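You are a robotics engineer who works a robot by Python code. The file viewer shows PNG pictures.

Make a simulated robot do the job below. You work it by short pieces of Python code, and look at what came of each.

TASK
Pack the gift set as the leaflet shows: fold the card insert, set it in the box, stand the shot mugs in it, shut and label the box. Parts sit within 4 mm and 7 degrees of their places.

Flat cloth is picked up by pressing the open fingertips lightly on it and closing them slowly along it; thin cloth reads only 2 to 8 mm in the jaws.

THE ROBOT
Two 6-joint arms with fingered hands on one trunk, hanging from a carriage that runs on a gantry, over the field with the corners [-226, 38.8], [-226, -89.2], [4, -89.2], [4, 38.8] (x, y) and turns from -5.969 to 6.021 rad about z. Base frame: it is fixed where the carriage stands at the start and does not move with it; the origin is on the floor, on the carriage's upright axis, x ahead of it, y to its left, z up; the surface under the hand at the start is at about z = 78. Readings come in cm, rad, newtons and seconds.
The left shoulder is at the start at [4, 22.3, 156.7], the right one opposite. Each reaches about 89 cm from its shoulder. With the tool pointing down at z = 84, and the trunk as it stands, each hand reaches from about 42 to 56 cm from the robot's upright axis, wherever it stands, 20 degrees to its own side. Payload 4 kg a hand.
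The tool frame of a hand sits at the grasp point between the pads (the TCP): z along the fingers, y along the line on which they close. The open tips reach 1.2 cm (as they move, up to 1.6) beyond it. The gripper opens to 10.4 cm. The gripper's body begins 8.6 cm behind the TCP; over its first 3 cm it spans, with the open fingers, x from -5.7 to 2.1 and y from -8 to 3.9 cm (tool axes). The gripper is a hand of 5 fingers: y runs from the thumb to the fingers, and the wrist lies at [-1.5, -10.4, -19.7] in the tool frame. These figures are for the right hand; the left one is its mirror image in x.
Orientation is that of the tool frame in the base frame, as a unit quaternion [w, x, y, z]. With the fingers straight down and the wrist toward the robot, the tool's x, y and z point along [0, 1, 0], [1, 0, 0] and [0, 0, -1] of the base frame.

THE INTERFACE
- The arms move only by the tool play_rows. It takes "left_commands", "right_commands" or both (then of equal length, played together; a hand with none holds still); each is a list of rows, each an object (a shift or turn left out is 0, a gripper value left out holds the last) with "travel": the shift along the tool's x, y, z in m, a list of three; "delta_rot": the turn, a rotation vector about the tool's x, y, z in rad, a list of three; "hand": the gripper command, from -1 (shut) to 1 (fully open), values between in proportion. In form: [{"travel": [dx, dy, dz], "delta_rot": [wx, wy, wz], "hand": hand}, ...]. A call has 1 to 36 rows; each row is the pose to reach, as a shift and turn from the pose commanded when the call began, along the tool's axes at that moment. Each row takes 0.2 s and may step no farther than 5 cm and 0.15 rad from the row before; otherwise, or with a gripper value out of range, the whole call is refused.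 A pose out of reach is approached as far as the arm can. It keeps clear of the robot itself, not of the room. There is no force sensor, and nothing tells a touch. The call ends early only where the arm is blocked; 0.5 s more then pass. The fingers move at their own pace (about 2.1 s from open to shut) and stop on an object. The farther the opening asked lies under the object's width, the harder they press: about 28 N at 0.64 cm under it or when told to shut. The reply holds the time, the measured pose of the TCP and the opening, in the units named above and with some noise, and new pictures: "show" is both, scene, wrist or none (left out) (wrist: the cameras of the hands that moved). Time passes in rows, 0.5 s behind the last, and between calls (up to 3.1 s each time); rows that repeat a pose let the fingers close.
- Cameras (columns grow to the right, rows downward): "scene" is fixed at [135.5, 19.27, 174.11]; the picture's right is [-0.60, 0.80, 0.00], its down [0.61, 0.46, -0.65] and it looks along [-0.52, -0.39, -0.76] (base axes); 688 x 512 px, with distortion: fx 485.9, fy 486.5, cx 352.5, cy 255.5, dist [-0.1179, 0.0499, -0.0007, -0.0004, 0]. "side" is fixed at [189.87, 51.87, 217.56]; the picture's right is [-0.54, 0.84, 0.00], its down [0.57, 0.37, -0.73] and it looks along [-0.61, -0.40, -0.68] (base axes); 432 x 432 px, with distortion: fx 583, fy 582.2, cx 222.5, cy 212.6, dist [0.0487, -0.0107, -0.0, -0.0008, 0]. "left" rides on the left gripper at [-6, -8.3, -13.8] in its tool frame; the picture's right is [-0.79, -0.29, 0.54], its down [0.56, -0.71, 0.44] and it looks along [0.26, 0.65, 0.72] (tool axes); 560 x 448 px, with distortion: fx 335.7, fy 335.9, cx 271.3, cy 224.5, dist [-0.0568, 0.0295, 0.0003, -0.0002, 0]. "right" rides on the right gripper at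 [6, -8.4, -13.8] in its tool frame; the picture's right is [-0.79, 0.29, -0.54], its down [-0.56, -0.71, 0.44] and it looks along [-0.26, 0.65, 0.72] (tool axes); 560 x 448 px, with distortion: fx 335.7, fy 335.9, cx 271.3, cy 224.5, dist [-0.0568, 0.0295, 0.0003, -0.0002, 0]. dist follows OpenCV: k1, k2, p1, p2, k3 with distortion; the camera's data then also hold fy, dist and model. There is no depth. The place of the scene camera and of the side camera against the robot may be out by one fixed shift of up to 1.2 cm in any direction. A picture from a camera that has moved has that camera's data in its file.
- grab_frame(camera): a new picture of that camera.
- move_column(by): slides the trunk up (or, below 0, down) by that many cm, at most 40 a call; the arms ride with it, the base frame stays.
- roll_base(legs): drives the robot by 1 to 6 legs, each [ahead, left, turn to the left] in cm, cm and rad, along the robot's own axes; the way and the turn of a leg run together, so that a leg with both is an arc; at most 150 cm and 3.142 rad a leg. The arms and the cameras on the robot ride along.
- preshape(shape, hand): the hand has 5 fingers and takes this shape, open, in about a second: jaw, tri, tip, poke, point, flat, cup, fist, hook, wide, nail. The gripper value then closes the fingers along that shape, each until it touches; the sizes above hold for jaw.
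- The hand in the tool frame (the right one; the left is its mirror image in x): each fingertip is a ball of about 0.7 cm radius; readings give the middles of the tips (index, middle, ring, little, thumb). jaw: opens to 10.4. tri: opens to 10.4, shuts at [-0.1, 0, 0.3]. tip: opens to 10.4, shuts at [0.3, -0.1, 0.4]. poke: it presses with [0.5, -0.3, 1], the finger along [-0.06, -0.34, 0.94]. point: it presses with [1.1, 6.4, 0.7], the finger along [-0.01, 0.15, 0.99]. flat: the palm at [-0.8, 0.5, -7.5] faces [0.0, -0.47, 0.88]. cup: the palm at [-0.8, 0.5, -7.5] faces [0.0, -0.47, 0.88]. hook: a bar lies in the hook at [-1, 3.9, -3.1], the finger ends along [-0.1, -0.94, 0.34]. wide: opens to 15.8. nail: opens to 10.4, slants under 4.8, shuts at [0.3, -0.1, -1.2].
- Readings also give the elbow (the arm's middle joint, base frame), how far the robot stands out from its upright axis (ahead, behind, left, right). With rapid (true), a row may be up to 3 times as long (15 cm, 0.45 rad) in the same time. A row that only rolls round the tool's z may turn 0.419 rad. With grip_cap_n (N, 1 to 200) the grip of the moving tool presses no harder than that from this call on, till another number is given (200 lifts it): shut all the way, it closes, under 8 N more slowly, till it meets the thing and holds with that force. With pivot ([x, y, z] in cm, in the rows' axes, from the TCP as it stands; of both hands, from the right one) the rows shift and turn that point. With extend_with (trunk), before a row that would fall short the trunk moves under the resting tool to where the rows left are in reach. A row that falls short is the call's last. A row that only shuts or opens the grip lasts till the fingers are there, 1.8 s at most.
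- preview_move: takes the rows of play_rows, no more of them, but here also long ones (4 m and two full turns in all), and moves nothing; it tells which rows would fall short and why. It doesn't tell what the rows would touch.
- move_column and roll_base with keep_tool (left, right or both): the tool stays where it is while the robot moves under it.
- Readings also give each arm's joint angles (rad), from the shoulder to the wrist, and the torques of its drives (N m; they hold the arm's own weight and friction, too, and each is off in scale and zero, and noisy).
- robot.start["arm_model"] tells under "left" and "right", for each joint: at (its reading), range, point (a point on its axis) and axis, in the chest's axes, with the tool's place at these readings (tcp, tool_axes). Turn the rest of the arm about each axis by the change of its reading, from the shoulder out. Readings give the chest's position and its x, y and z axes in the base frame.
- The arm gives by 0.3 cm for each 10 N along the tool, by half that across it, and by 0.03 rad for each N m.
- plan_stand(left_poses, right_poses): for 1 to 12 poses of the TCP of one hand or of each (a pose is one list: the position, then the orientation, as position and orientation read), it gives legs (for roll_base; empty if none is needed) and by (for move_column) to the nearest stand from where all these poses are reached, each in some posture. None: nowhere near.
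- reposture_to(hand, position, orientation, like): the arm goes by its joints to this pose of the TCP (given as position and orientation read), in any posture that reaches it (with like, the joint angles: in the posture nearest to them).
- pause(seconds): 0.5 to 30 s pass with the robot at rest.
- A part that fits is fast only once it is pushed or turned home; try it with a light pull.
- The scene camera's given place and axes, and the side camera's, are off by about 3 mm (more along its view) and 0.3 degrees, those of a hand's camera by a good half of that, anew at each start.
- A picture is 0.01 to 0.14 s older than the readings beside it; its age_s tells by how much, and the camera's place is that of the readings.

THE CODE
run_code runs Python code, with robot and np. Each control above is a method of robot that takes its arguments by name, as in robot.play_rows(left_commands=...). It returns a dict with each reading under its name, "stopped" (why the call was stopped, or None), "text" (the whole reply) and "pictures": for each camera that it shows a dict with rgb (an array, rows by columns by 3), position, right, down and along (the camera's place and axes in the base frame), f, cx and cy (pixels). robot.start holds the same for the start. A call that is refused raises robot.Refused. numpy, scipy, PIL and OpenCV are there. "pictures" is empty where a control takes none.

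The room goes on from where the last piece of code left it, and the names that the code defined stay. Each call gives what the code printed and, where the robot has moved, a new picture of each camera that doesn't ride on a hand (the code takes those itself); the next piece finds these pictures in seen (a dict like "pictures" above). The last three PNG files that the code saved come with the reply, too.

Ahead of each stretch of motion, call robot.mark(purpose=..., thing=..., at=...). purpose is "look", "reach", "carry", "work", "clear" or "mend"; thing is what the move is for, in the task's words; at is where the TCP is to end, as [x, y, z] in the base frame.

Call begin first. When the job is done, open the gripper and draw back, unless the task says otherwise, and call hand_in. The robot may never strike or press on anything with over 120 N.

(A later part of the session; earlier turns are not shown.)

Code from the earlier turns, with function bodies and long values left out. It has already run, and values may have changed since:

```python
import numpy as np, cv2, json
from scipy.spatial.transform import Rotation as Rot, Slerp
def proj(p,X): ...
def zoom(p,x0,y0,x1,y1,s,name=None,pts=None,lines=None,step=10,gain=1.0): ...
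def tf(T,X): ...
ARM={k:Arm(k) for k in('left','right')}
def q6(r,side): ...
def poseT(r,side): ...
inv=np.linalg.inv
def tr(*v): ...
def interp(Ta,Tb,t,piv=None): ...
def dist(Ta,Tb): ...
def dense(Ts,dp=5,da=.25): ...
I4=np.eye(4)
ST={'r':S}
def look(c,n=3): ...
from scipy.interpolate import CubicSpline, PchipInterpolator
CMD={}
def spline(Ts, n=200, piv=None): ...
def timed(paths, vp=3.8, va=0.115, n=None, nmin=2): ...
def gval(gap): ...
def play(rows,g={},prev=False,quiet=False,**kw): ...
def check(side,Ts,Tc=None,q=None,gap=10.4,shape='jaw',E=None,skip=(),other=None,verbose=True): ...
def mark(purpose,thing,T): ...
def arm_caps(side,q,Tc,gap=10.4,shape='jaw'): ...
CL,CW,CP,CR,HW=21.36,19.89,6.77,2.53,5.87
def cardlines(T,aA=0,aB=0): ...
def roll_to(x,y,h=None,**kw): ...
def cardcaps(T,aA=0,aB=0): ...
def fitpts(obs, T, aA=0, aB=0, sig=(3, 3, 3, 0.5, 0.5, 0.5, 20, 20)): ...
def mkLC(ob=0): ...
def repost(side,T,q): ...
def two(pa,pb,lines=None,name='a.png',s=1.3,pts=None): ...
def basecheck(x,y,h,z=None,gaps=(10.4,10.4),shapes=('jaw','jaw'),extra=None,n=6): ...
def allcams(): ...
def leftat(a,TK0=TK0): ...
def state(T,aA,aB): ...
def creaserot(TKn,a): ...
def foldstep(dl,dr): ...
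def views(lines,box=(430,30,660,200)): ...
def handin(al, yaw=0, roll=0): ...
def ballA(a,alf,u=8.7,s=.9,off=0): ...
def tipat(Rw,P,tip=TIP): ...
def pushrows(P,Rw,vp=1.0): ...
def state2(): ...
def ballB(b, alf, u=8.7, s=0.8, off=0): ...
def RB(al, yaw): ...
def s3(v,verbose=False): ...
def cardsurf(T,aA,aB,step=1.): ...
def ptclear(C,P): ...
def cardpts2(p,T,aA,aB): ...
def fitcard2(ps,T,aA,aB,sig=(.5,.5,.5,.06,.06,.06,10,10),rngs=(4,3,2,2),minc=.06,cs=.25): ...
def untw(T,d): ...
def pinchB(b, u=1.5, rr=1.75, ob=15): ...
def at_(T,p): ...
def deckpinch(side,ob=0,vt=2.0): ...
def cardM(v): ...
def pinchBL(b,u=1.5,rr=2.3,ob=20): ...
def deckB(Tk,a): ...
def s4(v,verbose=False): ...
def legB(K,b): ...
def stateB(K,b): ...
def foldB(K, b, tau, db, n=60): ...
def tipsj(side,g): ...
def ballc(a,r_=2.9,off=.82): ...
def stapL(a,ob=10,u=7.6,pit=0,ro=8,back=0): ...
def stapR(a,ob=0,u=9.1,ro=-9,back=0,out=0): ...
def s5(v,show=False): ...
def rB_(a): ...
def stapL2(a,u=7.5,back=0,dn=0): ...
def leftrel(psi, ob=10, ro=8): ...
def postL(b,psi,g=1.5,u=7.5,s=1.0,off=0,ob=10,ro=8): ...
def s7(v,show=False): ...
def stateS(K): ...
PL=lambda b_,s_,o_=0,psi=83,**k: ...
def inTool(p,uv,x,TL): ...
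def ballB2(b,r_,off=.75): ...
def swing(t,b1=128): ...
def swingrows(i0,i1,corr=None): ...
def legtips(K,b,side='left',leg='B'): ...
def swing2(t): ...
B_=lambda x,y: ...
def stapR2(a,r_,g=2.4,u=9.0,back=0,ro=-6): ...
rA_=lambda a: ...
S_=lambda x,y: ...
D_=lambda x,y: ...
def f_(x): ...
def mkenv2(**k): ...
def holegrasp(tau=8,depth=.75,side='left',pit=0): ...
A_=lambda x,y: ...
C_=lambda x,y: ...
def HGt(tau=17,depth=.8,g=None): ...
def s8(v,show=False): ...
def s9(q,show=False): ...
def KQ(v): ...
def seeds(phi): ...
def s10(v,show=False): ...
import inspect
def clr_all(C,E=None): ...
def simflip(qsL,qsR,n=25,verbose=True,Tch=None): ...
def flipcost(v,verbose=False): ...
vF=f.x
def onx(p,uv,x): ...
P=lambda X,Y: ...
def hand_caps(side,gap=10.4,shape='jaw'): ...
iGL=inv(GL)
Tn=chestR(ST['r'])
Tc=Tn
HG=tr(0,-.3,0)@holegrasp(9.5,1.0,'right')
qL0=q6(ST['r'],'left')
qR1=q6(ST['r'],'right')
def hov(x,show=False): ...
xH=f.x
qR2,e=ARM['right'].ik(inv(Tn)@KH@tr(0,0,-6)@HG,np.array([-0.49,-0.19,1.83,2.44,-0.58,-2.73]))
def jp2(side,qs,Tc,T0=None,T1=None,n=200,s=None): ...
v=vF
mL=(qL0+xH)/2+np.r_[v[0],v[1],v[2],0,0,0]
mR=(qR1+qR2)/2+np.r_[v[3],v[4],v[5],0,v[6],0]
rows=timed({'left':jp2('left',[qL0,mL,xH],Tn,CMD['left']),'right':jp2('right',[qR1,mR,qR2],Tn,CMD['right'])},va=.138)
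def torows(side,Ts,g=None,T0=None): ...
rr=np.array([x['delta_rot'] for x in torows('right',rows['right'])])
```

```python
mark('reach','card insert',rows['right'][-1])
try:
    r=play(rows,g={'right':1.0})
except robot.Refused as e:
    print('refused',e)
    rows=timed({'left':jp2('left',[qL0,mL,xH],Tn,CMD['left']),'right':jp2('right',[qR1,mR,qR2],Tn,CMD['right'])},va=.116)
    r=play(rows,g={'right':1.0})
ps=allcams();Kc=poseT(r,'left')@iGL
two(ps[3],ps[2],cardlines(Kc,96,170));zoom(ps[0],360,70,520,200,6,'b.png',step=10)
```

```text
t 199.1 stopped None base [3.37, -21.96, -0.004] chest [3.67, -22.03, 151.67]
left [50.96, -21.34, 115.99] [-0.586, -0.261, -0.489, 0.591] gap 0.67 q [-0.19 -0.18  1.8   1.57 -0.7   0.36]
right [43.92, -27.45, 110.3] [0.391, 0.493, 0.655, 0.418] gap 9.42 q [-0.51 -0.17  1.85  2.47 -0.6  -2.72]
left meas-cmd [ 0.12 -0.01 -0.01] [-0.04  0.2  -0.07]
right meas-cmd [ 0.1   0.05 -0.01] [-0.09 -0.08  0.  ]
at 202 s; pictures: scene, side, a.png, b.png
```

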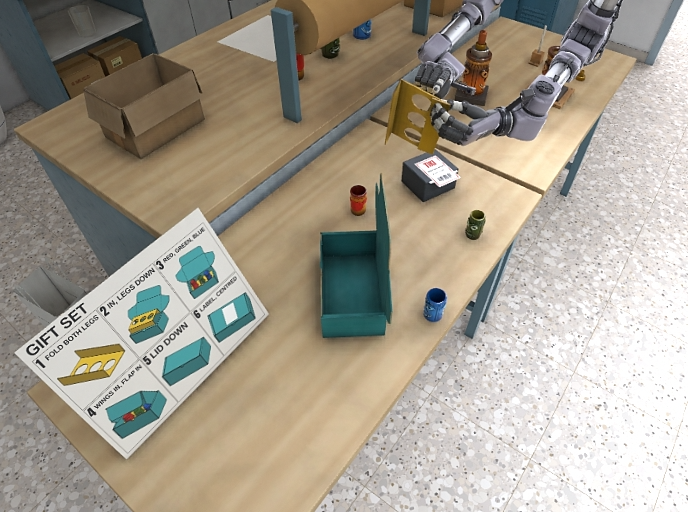

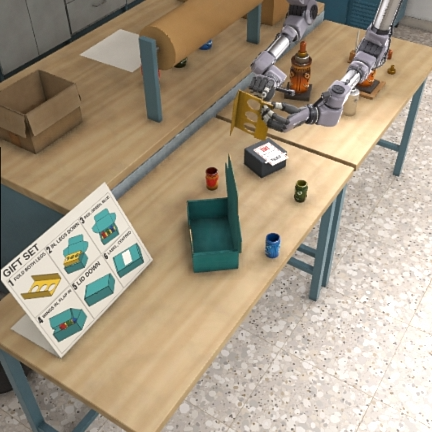

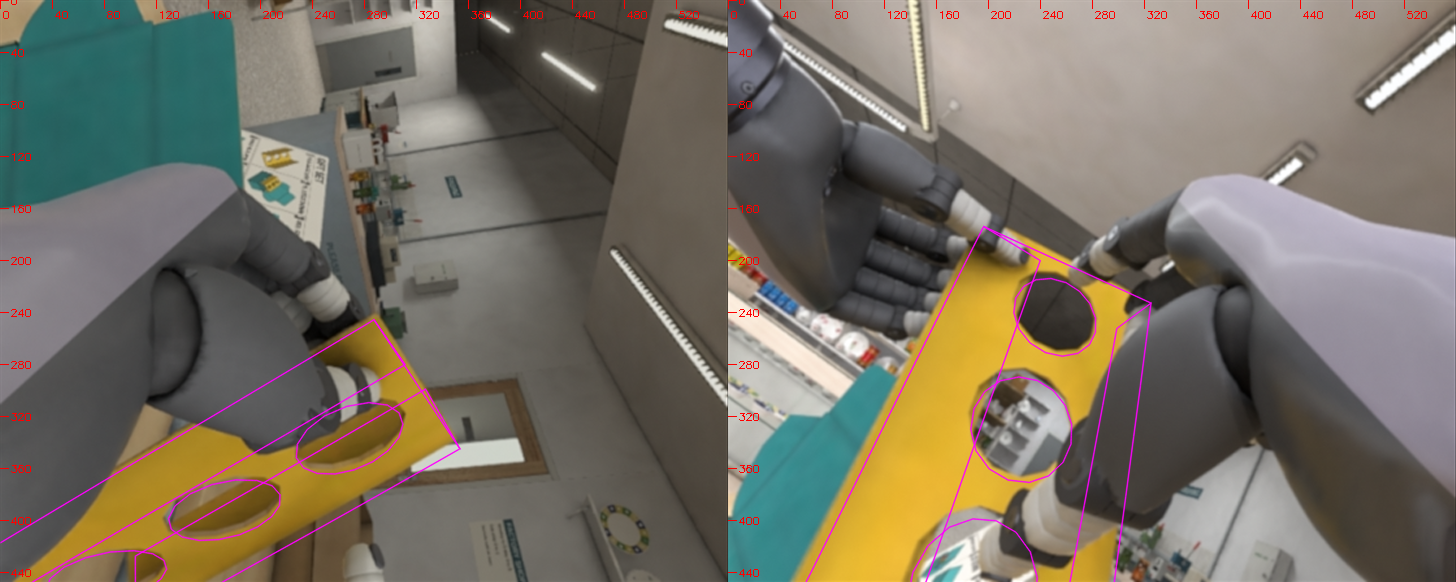

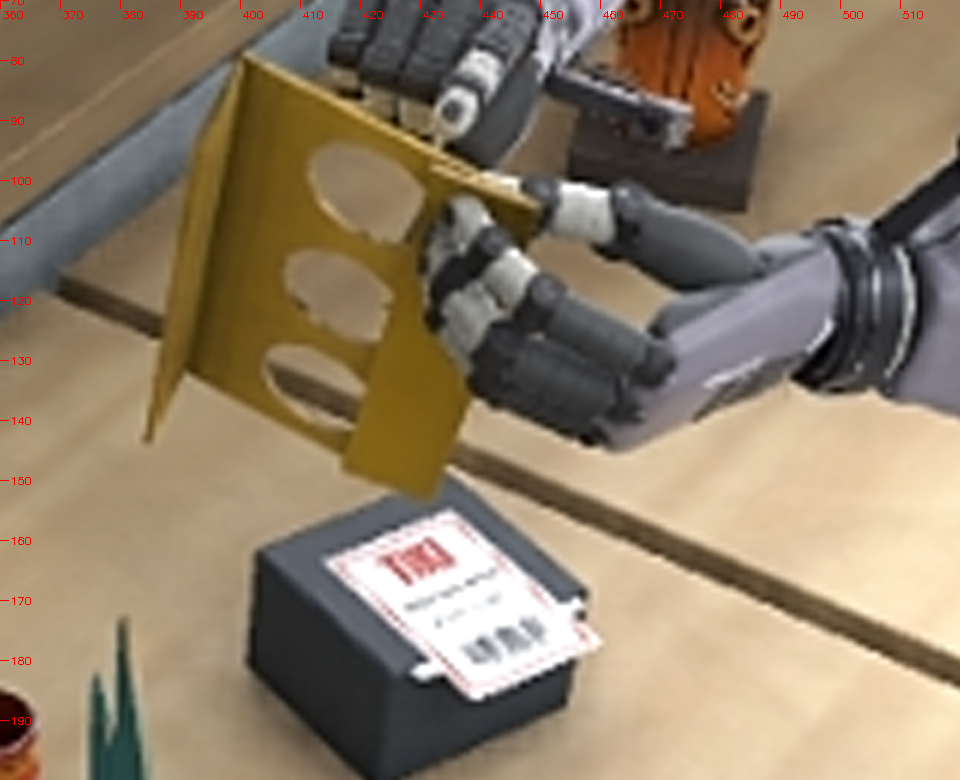

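```python
S=ps[0];Rr=ps[2];Lc=ps[3]
obsS=[(S,('c',1,1),(401.2,79.2)),(S,('c',-1,1),(391.2,131.3)),(S,('e',-1,1),(384.5,143.5)),(S,('e',1,1),(393.2,95)),(S,('c',1,-1),(450,104.5)),(S,('e',1,-1),(432,98)),(S,('e',-1,-1),(417.2,147.5)),(S,('c',-1,-1),(432.3,153.3))]
K,aA,aB=fitpts(obsS,Kc,96,170);D=inv(Kc)@K;print(D[:3,3],np.degrees(Rot.from_matrix(D[:3,:3]).as_rotvec()))
zoom(Rr,30,150,360,448,3.4,'a.png',step=20,gain=1.0,lines=cardlines(K,aA,aB))
zoom(Lc,0,200,400,448,3.4,'b.png',step=20,gain=1.2,lines=cardlines(K,aA,aB))
```

```text
pts res [-0.1  0.4  0.1 -0.   0.1  0.5  0.  -0.9  0.2  0.3 -0.1  0.1 -0.2 -0.2 -0.1 -0.3] legs [ 94.56 171.48]
[ 0.58 -0.36  0.16] [ 4.25 -1.07 -0.07]
at 202 s; pictures: a.png, b.png
```

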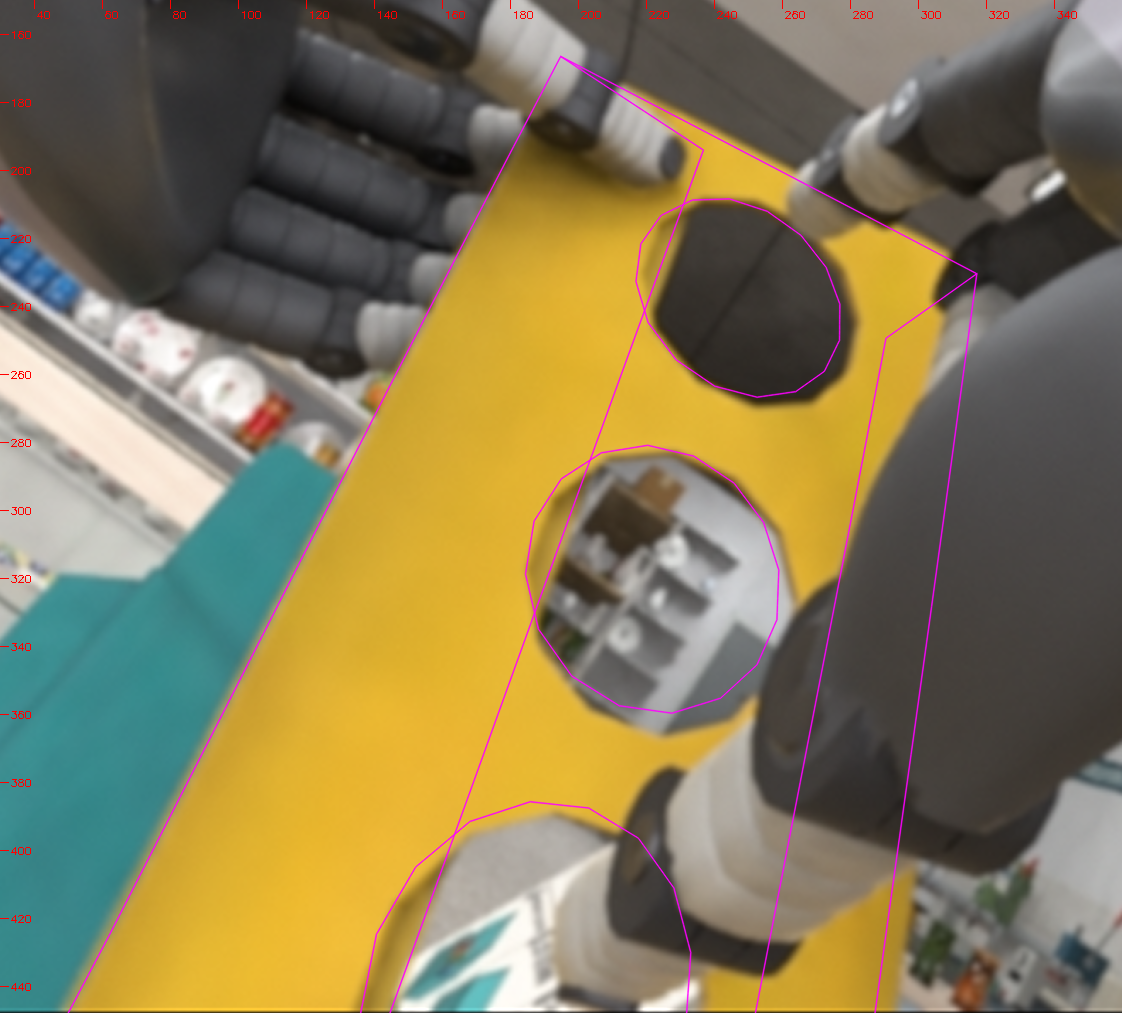

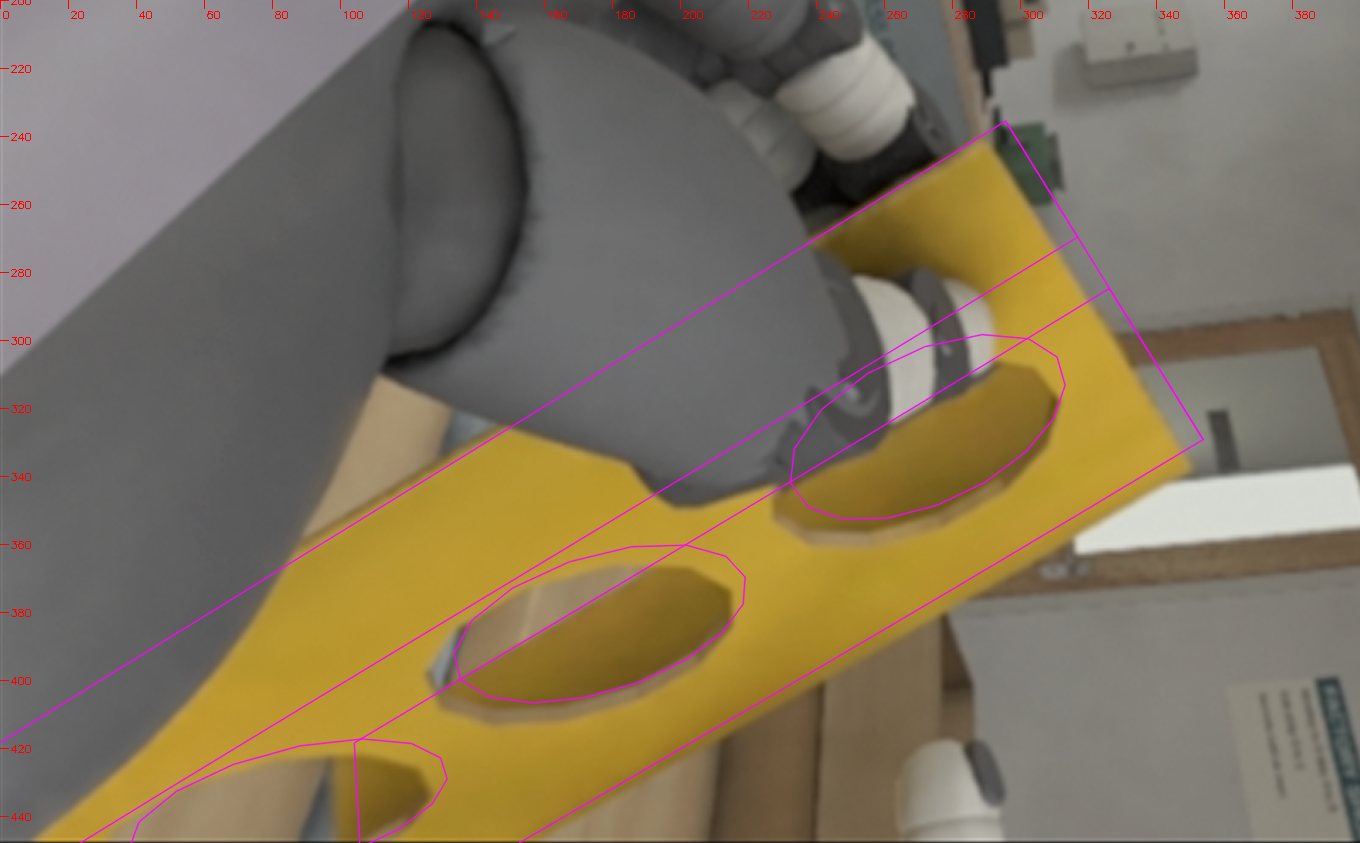

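```python
obsR=[(Rr,('h',1),proj(Rr,tf(K,[CP,0,0]))+[3.8,1.4]),(Rr,('h',0),proj(Rr,tf(K,[0,0,0]))+[3.0,3.8]),(Rr,('h',-1),proj(Rr,tf(K,[-CP,0,0]))+[2.5,3.5])]
obsL=[(Lc,('c',1,-1),(290.5,241.5)),(Lc,('c',1,1),(350.5,337.3)),(Lc,('h',1),proj(Lc,tf(K,[CP,0,0]))+[-3,7.5]),(Lc,('h',0),proj(Lc,tf(K,[0,0,0]))+[-5,6])]
K2,aA,aB=fitpts(obsS+obsR*2+obsL,K,95,171);D=inv(K)@K2;print(D[:3,3],np.degrees(Rot.from_matrix(D[:3,:3]).as_rotvec()))
K3,aA,aB=fitpts(obsS+obsR*2,K,95,171);D=inv(K)@K3;print(D[:3,3],np.degrees(Rot.from_matrix(D[:3,:3]).as_rotvec()))
print(inv(K2)@CMD['right']);print(HG)
K18=interp(K2,K3,.5)
Ts=dense([CMD['right'],K18@tr(0,0,-3)@HG,K18@tr(0,0,.1)@HG]) if False else None
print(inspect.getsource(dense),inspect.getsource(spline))
```

```text
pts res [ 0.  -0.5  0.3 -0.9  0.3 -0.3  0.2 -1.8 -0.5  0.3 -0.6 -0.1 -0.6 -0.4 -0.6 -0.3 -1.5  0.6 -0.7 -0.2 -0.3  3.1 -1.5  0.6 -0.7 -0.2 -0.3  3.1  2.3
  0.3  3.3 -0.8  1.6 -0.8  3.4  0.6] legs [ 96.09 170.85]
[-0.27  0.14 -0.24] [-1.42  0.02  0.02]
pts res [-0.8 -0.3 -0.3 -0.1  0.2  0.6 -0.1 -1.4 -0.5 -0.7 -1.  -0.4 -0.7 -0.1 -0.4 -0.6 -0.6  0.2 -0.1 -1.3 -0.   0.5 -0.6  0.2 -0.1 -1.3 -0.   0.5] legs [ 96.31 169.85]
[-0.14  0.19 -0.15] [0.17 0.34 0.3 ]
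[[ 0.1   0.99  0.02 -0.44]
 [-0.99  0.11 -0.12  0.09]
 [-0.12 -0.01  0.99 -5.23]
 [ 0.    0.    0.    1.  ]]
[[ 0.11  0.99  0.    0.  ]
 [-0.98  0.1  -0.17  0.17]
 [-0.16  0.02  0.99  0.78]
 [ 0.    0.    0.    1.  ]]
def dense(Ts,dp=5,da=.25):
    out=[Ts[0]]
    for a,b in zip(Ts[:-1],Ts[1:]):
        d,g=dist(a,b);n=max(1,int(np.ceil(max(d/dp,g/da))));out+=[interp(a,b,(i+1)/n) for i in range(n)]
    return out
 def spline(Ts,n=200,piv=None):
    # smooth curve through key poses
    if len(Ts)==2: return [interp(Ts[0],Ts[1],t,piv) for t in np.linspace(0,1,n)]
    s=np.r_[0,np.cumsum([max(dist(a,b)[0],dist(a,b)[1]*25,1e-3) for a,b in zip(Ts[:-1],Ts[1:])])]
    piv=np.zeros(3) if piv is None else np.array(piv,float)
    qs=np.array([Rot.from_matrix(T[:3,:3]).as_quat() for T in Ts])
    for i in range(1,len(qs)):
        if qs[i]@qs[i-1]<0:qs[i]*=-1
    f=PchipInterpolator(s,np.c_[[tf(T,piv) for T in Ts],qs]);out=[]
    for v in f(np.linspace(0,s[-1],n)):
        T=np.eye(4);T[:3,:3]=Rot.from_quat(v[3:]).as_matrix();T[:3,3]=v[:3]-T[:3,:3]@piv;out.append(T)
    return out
at 202 s; pictures: none, as the robot has not moved
```

```python
Tg=K18@tr(0,0,.1)@HG
rows=timed({'right':spline([CMD['right'],K18@tr(0,0,-2.5)@HG,Tg])},vp=1.6)
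Q=check('right',rows['right'],gap=10.4,shape='tip',other=arm_caps('left',q6(ST['r'],'left'),Tc,1))
mark('reach','card insert',Tg)
r=play(rows);print(r['right_fingertips'])
ps=allcams()
two(ps[3],ps[2],cardlines(K18,96,170));zoom(ps[0],370,65,480,165,9,'b.png',step=10)
```

```text
right n 6 ikerr 0.01 margin 0.23 smin 3.6 maxstep 0.08 clear (9.5, 'elbow', 'tiki', 0) other (1.4, 'f0', 'f2', 4) qend [-0.33 -0.14  1.73  2.39 -0.53 -2.59]
t 204.4 stopped None base [3.37, -21.96, -0.004] chest [3.66, -22.03, 151.67]
right [49.75, -27.16, 108.74] [0.362, 0.488, 0.672, 0.424] gap 9.42 q [-0.33 -0.15  1.74  2.37 -0.53 -2.57]
right meas-cmd [-0.03  0.01  0.04] [-0.09  0.25  0.01]
[[1.15, 5.88, 0.25], [-1.0, -0.41, -4.67], [-2.61, -0.72, -5.56], [-4.2, -1.01, -6.15], [0.01, -5.99, 0.24]]
at 208 s; pictures: scene, side, a.png, b.png
```

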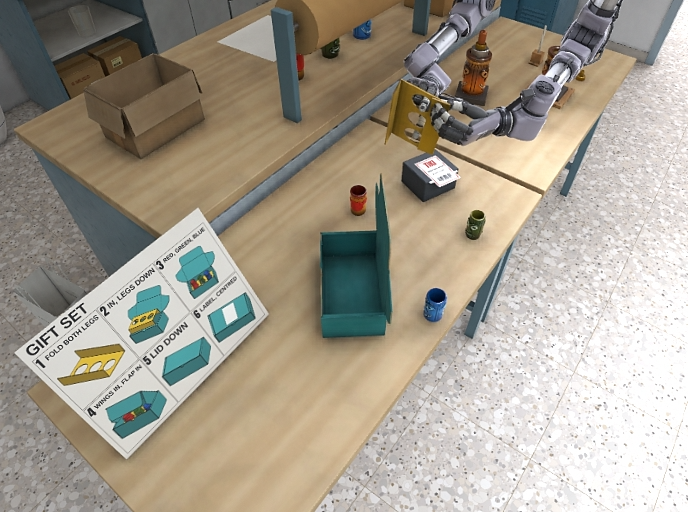

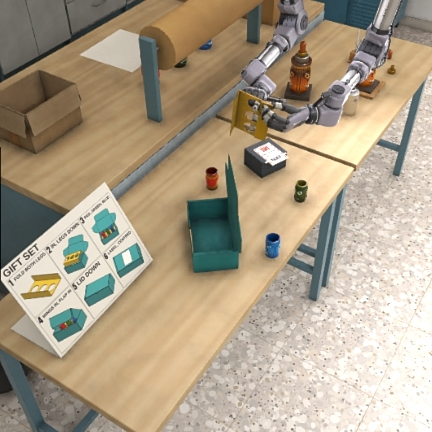

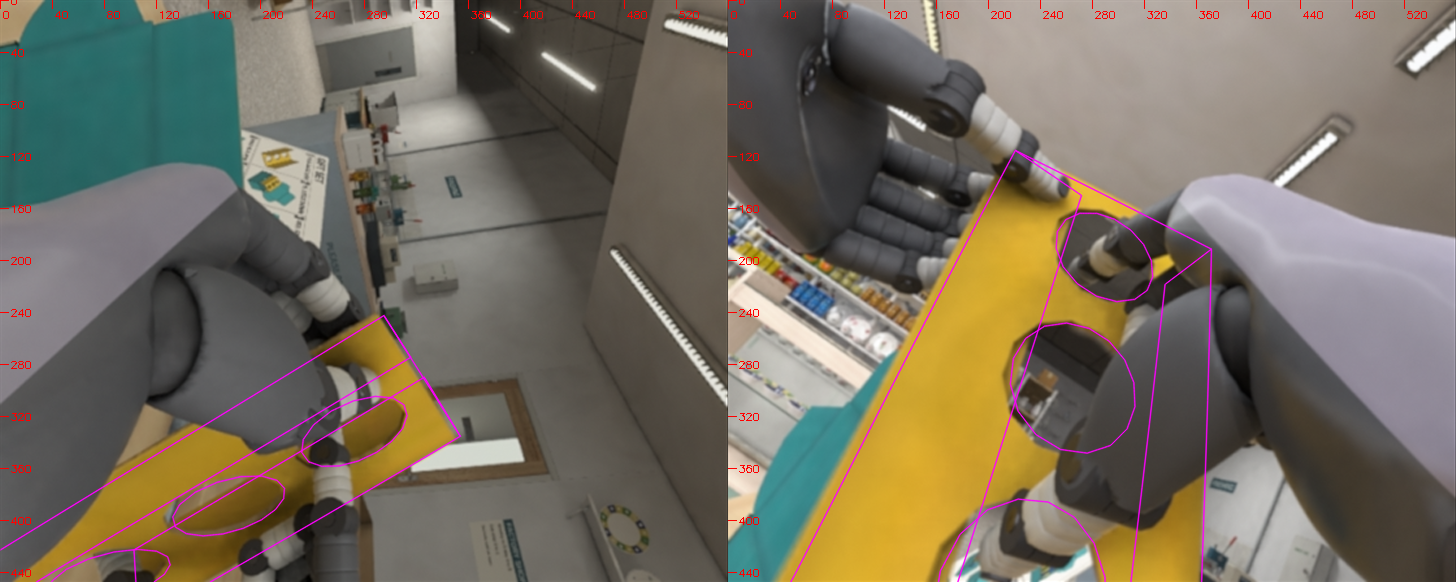

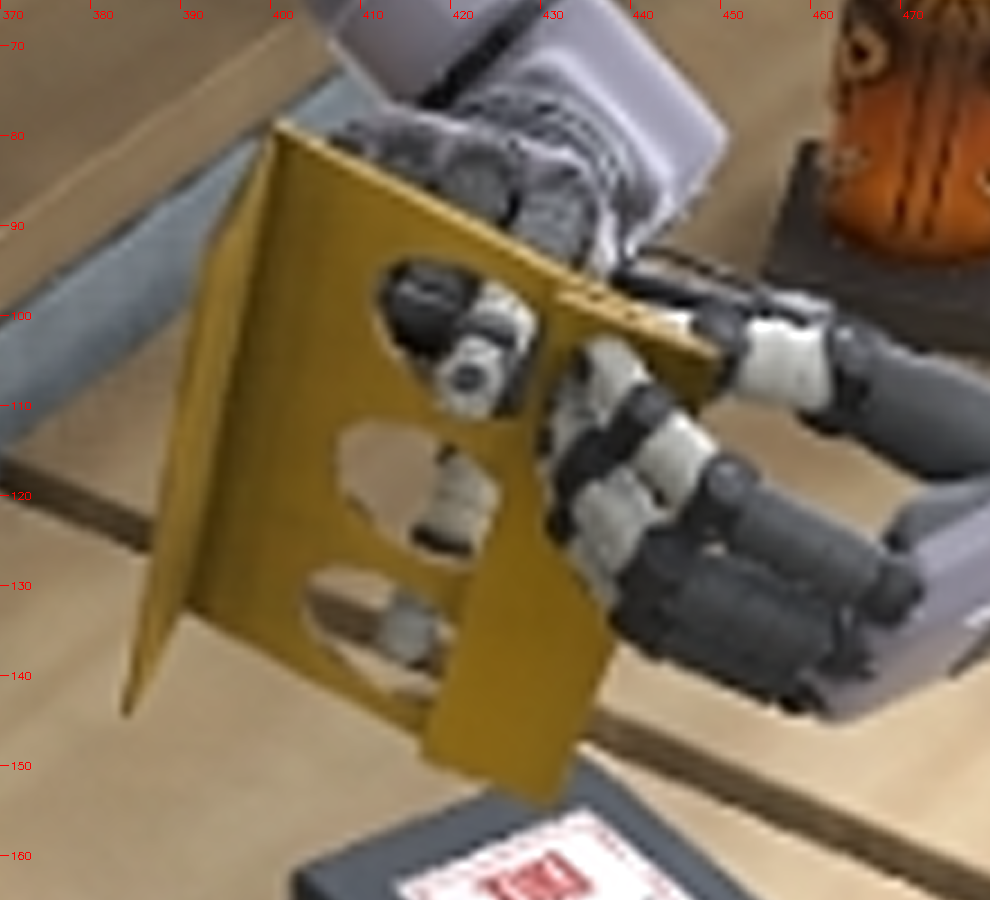

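```python
r=play({'right':[CMD['right'].copy()]},g={'right':-1.0},grip_cap_n=15);print(r['right_fingertips'])
ps=[look('scene',2),None,look('right',1),look('left',1)]
two(ps[3],ps[2],cardlines(K18,96,170));zoom(ps[0],370,65,480,165,9,'b.png',step=10)
```

```text
t 211.2 stopped None base [3.37, -21.96, -0.004] chest [3.66, -22.03, 151.67]
right [49.87, -27.14, 108.63] [0.36, 0.489, 0.672, 0.424] gap 7.37 q [-0.33 -0.15  1.73  2.37 -0.52 -2.57]
right meas-cmd [ 0.09  0.03 -0.07] [0.07 0.45 0.03]
[[0.99, 4.14, 0.4], [-0.99, -0.22, -5.27], [-2.58, -0.72, -5.96], [-4.18, -1.07, -6.57], [-0.23, -4.71, 0.31]]
at 211 s; pictures: scene, side, a.png, b.png
```

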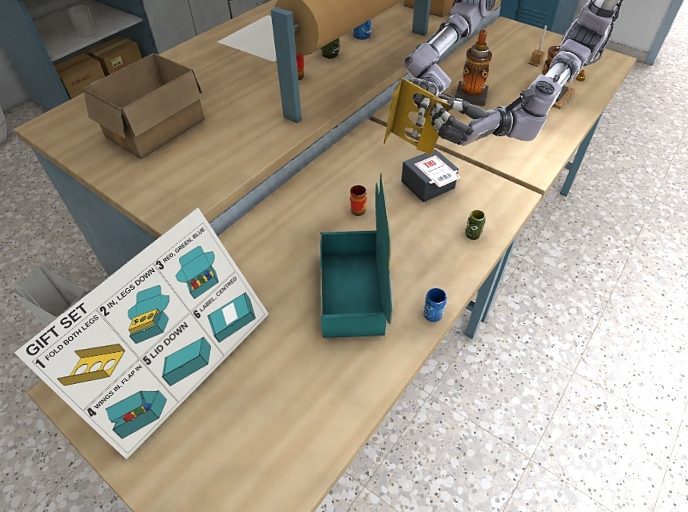

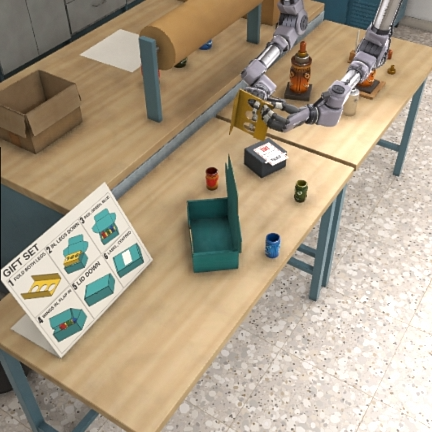

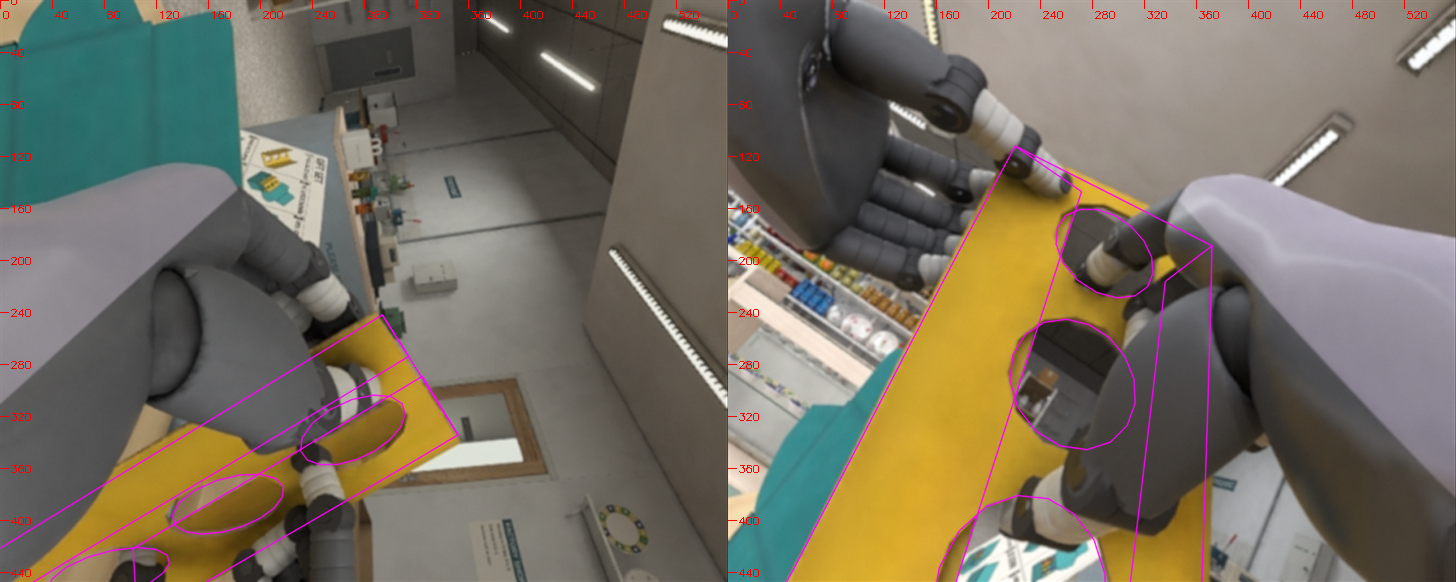

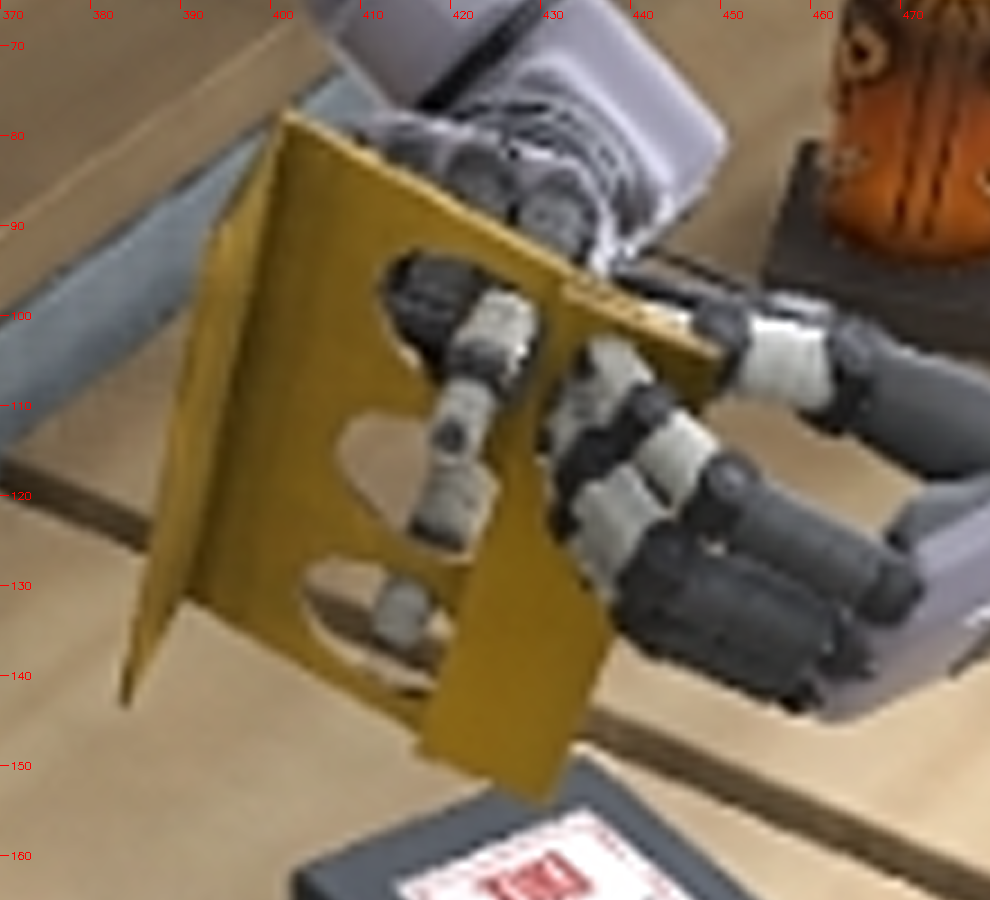

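```python
GLn=inv(K18)@CMD['left'];print(GLn)
seq=[(1.0,0,.1,.55),(1.4,0,.3,.85),(1.8,0,.6,1.1),(2.25,0,1.1,1.33),(2.65,0,1.8,1.5),(3.0,0,2.6,1.6),(3.4,0,3.4,1.6),(4.0,.3,4.6,1.5),(4.9,.8,6.4,1.3),(5.8,1.3,8.2,1.1),(6.7,1.6,9.4,1.0)]
rows=[K18@tr(du,-dv,dn)@GLn for g_,du,dv,dn in seq]
Q=check('left',rows,gap=4,other=arm_caps('right',q6(ST['r'],'right'),Tc,7.5,'tip'))
mark('clear','card insert',rows[-1])
r=play({'left':rows},g={'left':[gval(s[0]) for s in seq]});print(r['right_finger_gap'],r['right_fingertips'])
ps=allcams()
two(ps[3],ps[2],cardlines(K18,96,96));zoom(ps[0],370,65,480,165,9,'b.png',step=10)
```

```text
[[-0.97  0.1   0.2   8.53]
 [ 0.19 -0.09  0.98 -3.63]
 [ 0.11  0.99  0.06 -0.27]
 [ 0.    0.    0.    1.  ]]
left n 11 ikerr 0.01 margin 0.23 smin 4.4 maxstep 0.07 clear (13.7, 'f2', 'flap', 3) other (2.4, 'f2', 'f0', 0) qend [-0.18  0.14  1.76  1.94 -0.64  0.29]
t 213.9 stopped None base [3.37, -21.96, -0.004] chest [3.67, -22.03, 151.67]
left [51.05, -11.86, 115.07] [-0.588, -0.26, -0.489, 0.59] gap 6.77 q [-0.18  0.14  1.77  1.93 -0.64  0.3 ]
left meas-cmd [ 0.12 -0.06  0.11] [-0.11  0.12  0.19]
7.25 [[0.91, 4.11, 0.4], [-1.01, -0.23, -5.9], [-2.76, -0.48, -6.42], [-4.36, -0.76, -6.98], [-0.08, -4.69, 0.33]]
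at 214 s; pictures: scene, side, a.png, b.png
```

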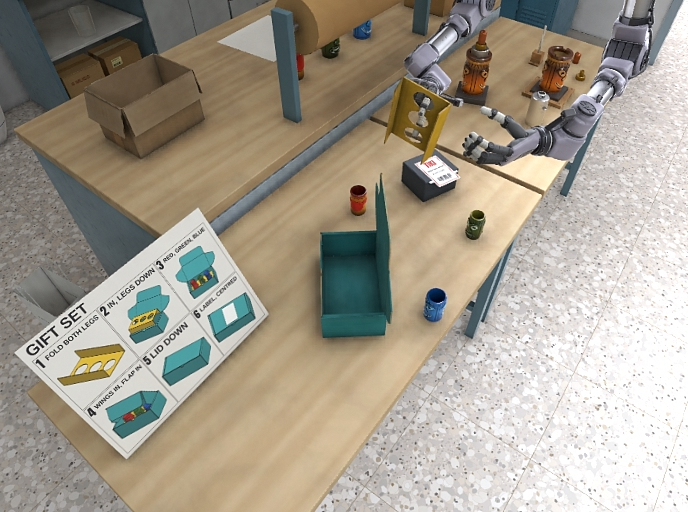

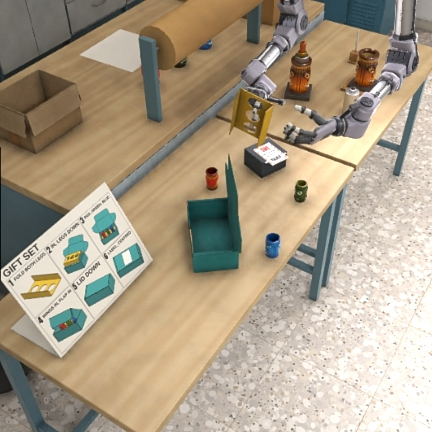

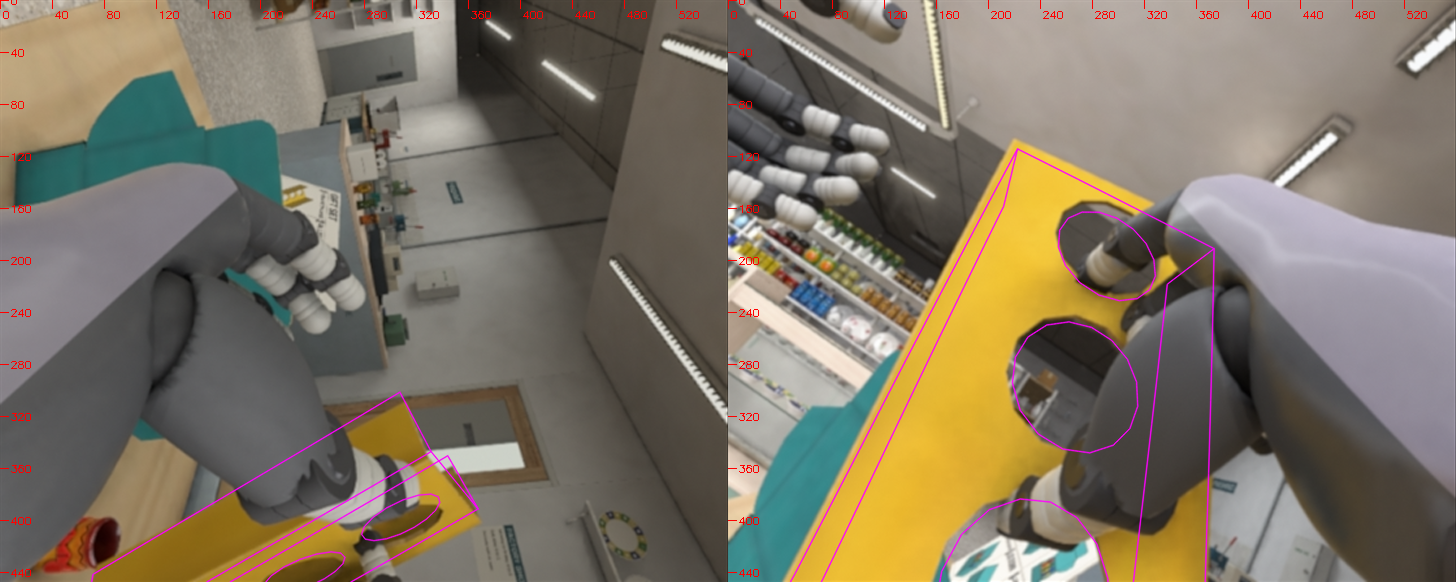

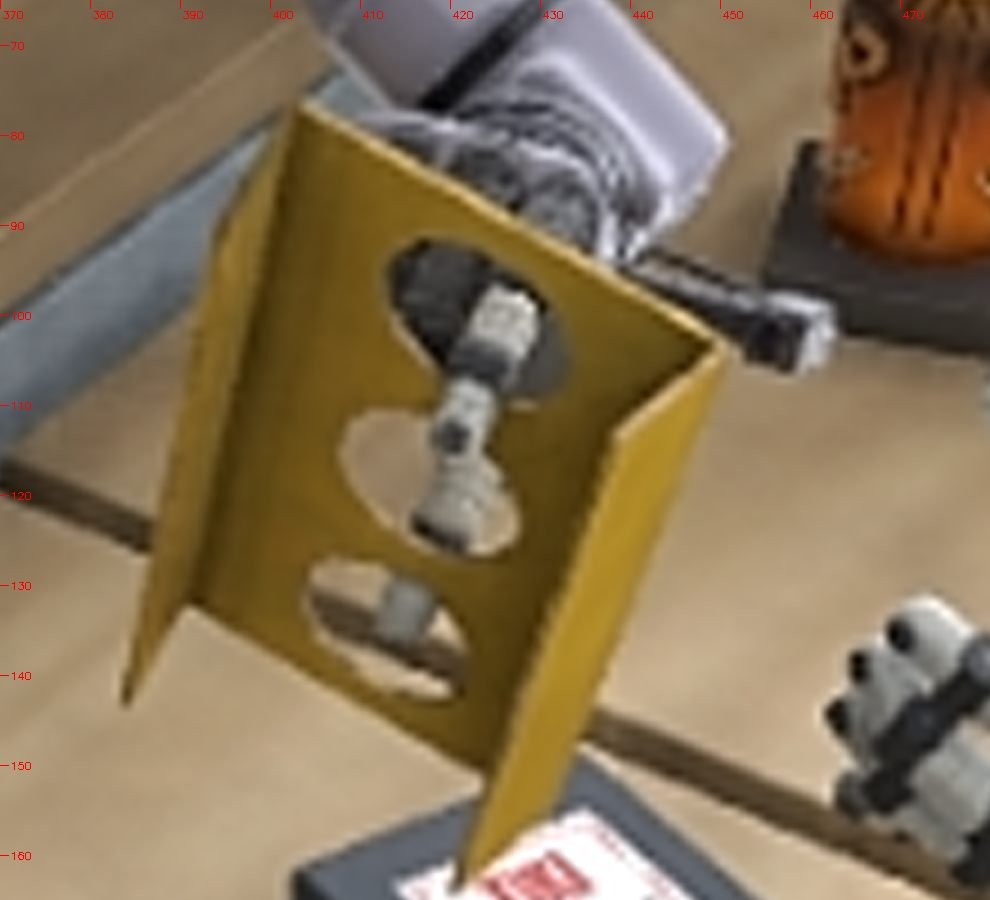

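```python
S=ps[0];Rr=ps[2];Lc=ps[3];TRh=poseT(ST['r'],'right')
obsS=[(S,('c',1,1),(403.1,76.1)),(S,('c',-1,1),(391.1,131.7)),(S,('e',-1,1),(383.9,143.1)),(S,('e',1,1),(394.1,91.1)),(S,('c',1,-1),(450.6,103.3)),(S,('e',1,-1),(438.6,113.6)),(S,('e',-1,-1),(420.6,164.2)),(S,('c',-1,-1),(431.3,154.4))]
K,aA,aB=fitpts(obsS,K18,96,96);print(inv(K)@TRh)
zoom(Rr,30,90,360,448,3.0,'a.png',step=20,gain=1.0,lines=cardlines(K,aA,aB))
zoom(Lc,140,60,300,220,6,'b.png',step=20)
zoom(look('scene',1) if False else S,10,200,280,465,4,'c.png',step=20)
```

```text
pts res [-0.2  0.6  0.1 -0.2 -0.   0.4  0.2 -0.9  0.3 -0.3 -0.3  0.5 -0.1 -0.  -0.  -0.1] legs [ 93.68 102.41]
[[ 0.11  0.99 -0.04  0.03]
 [-0.98  0.1  -0.19  0.18]
 [-0.18  0.06  0.98  1.13]
 [ 0.    0.    0.    1.  ]]
at 214 s; pictures: a.png, b.png, c.png
```

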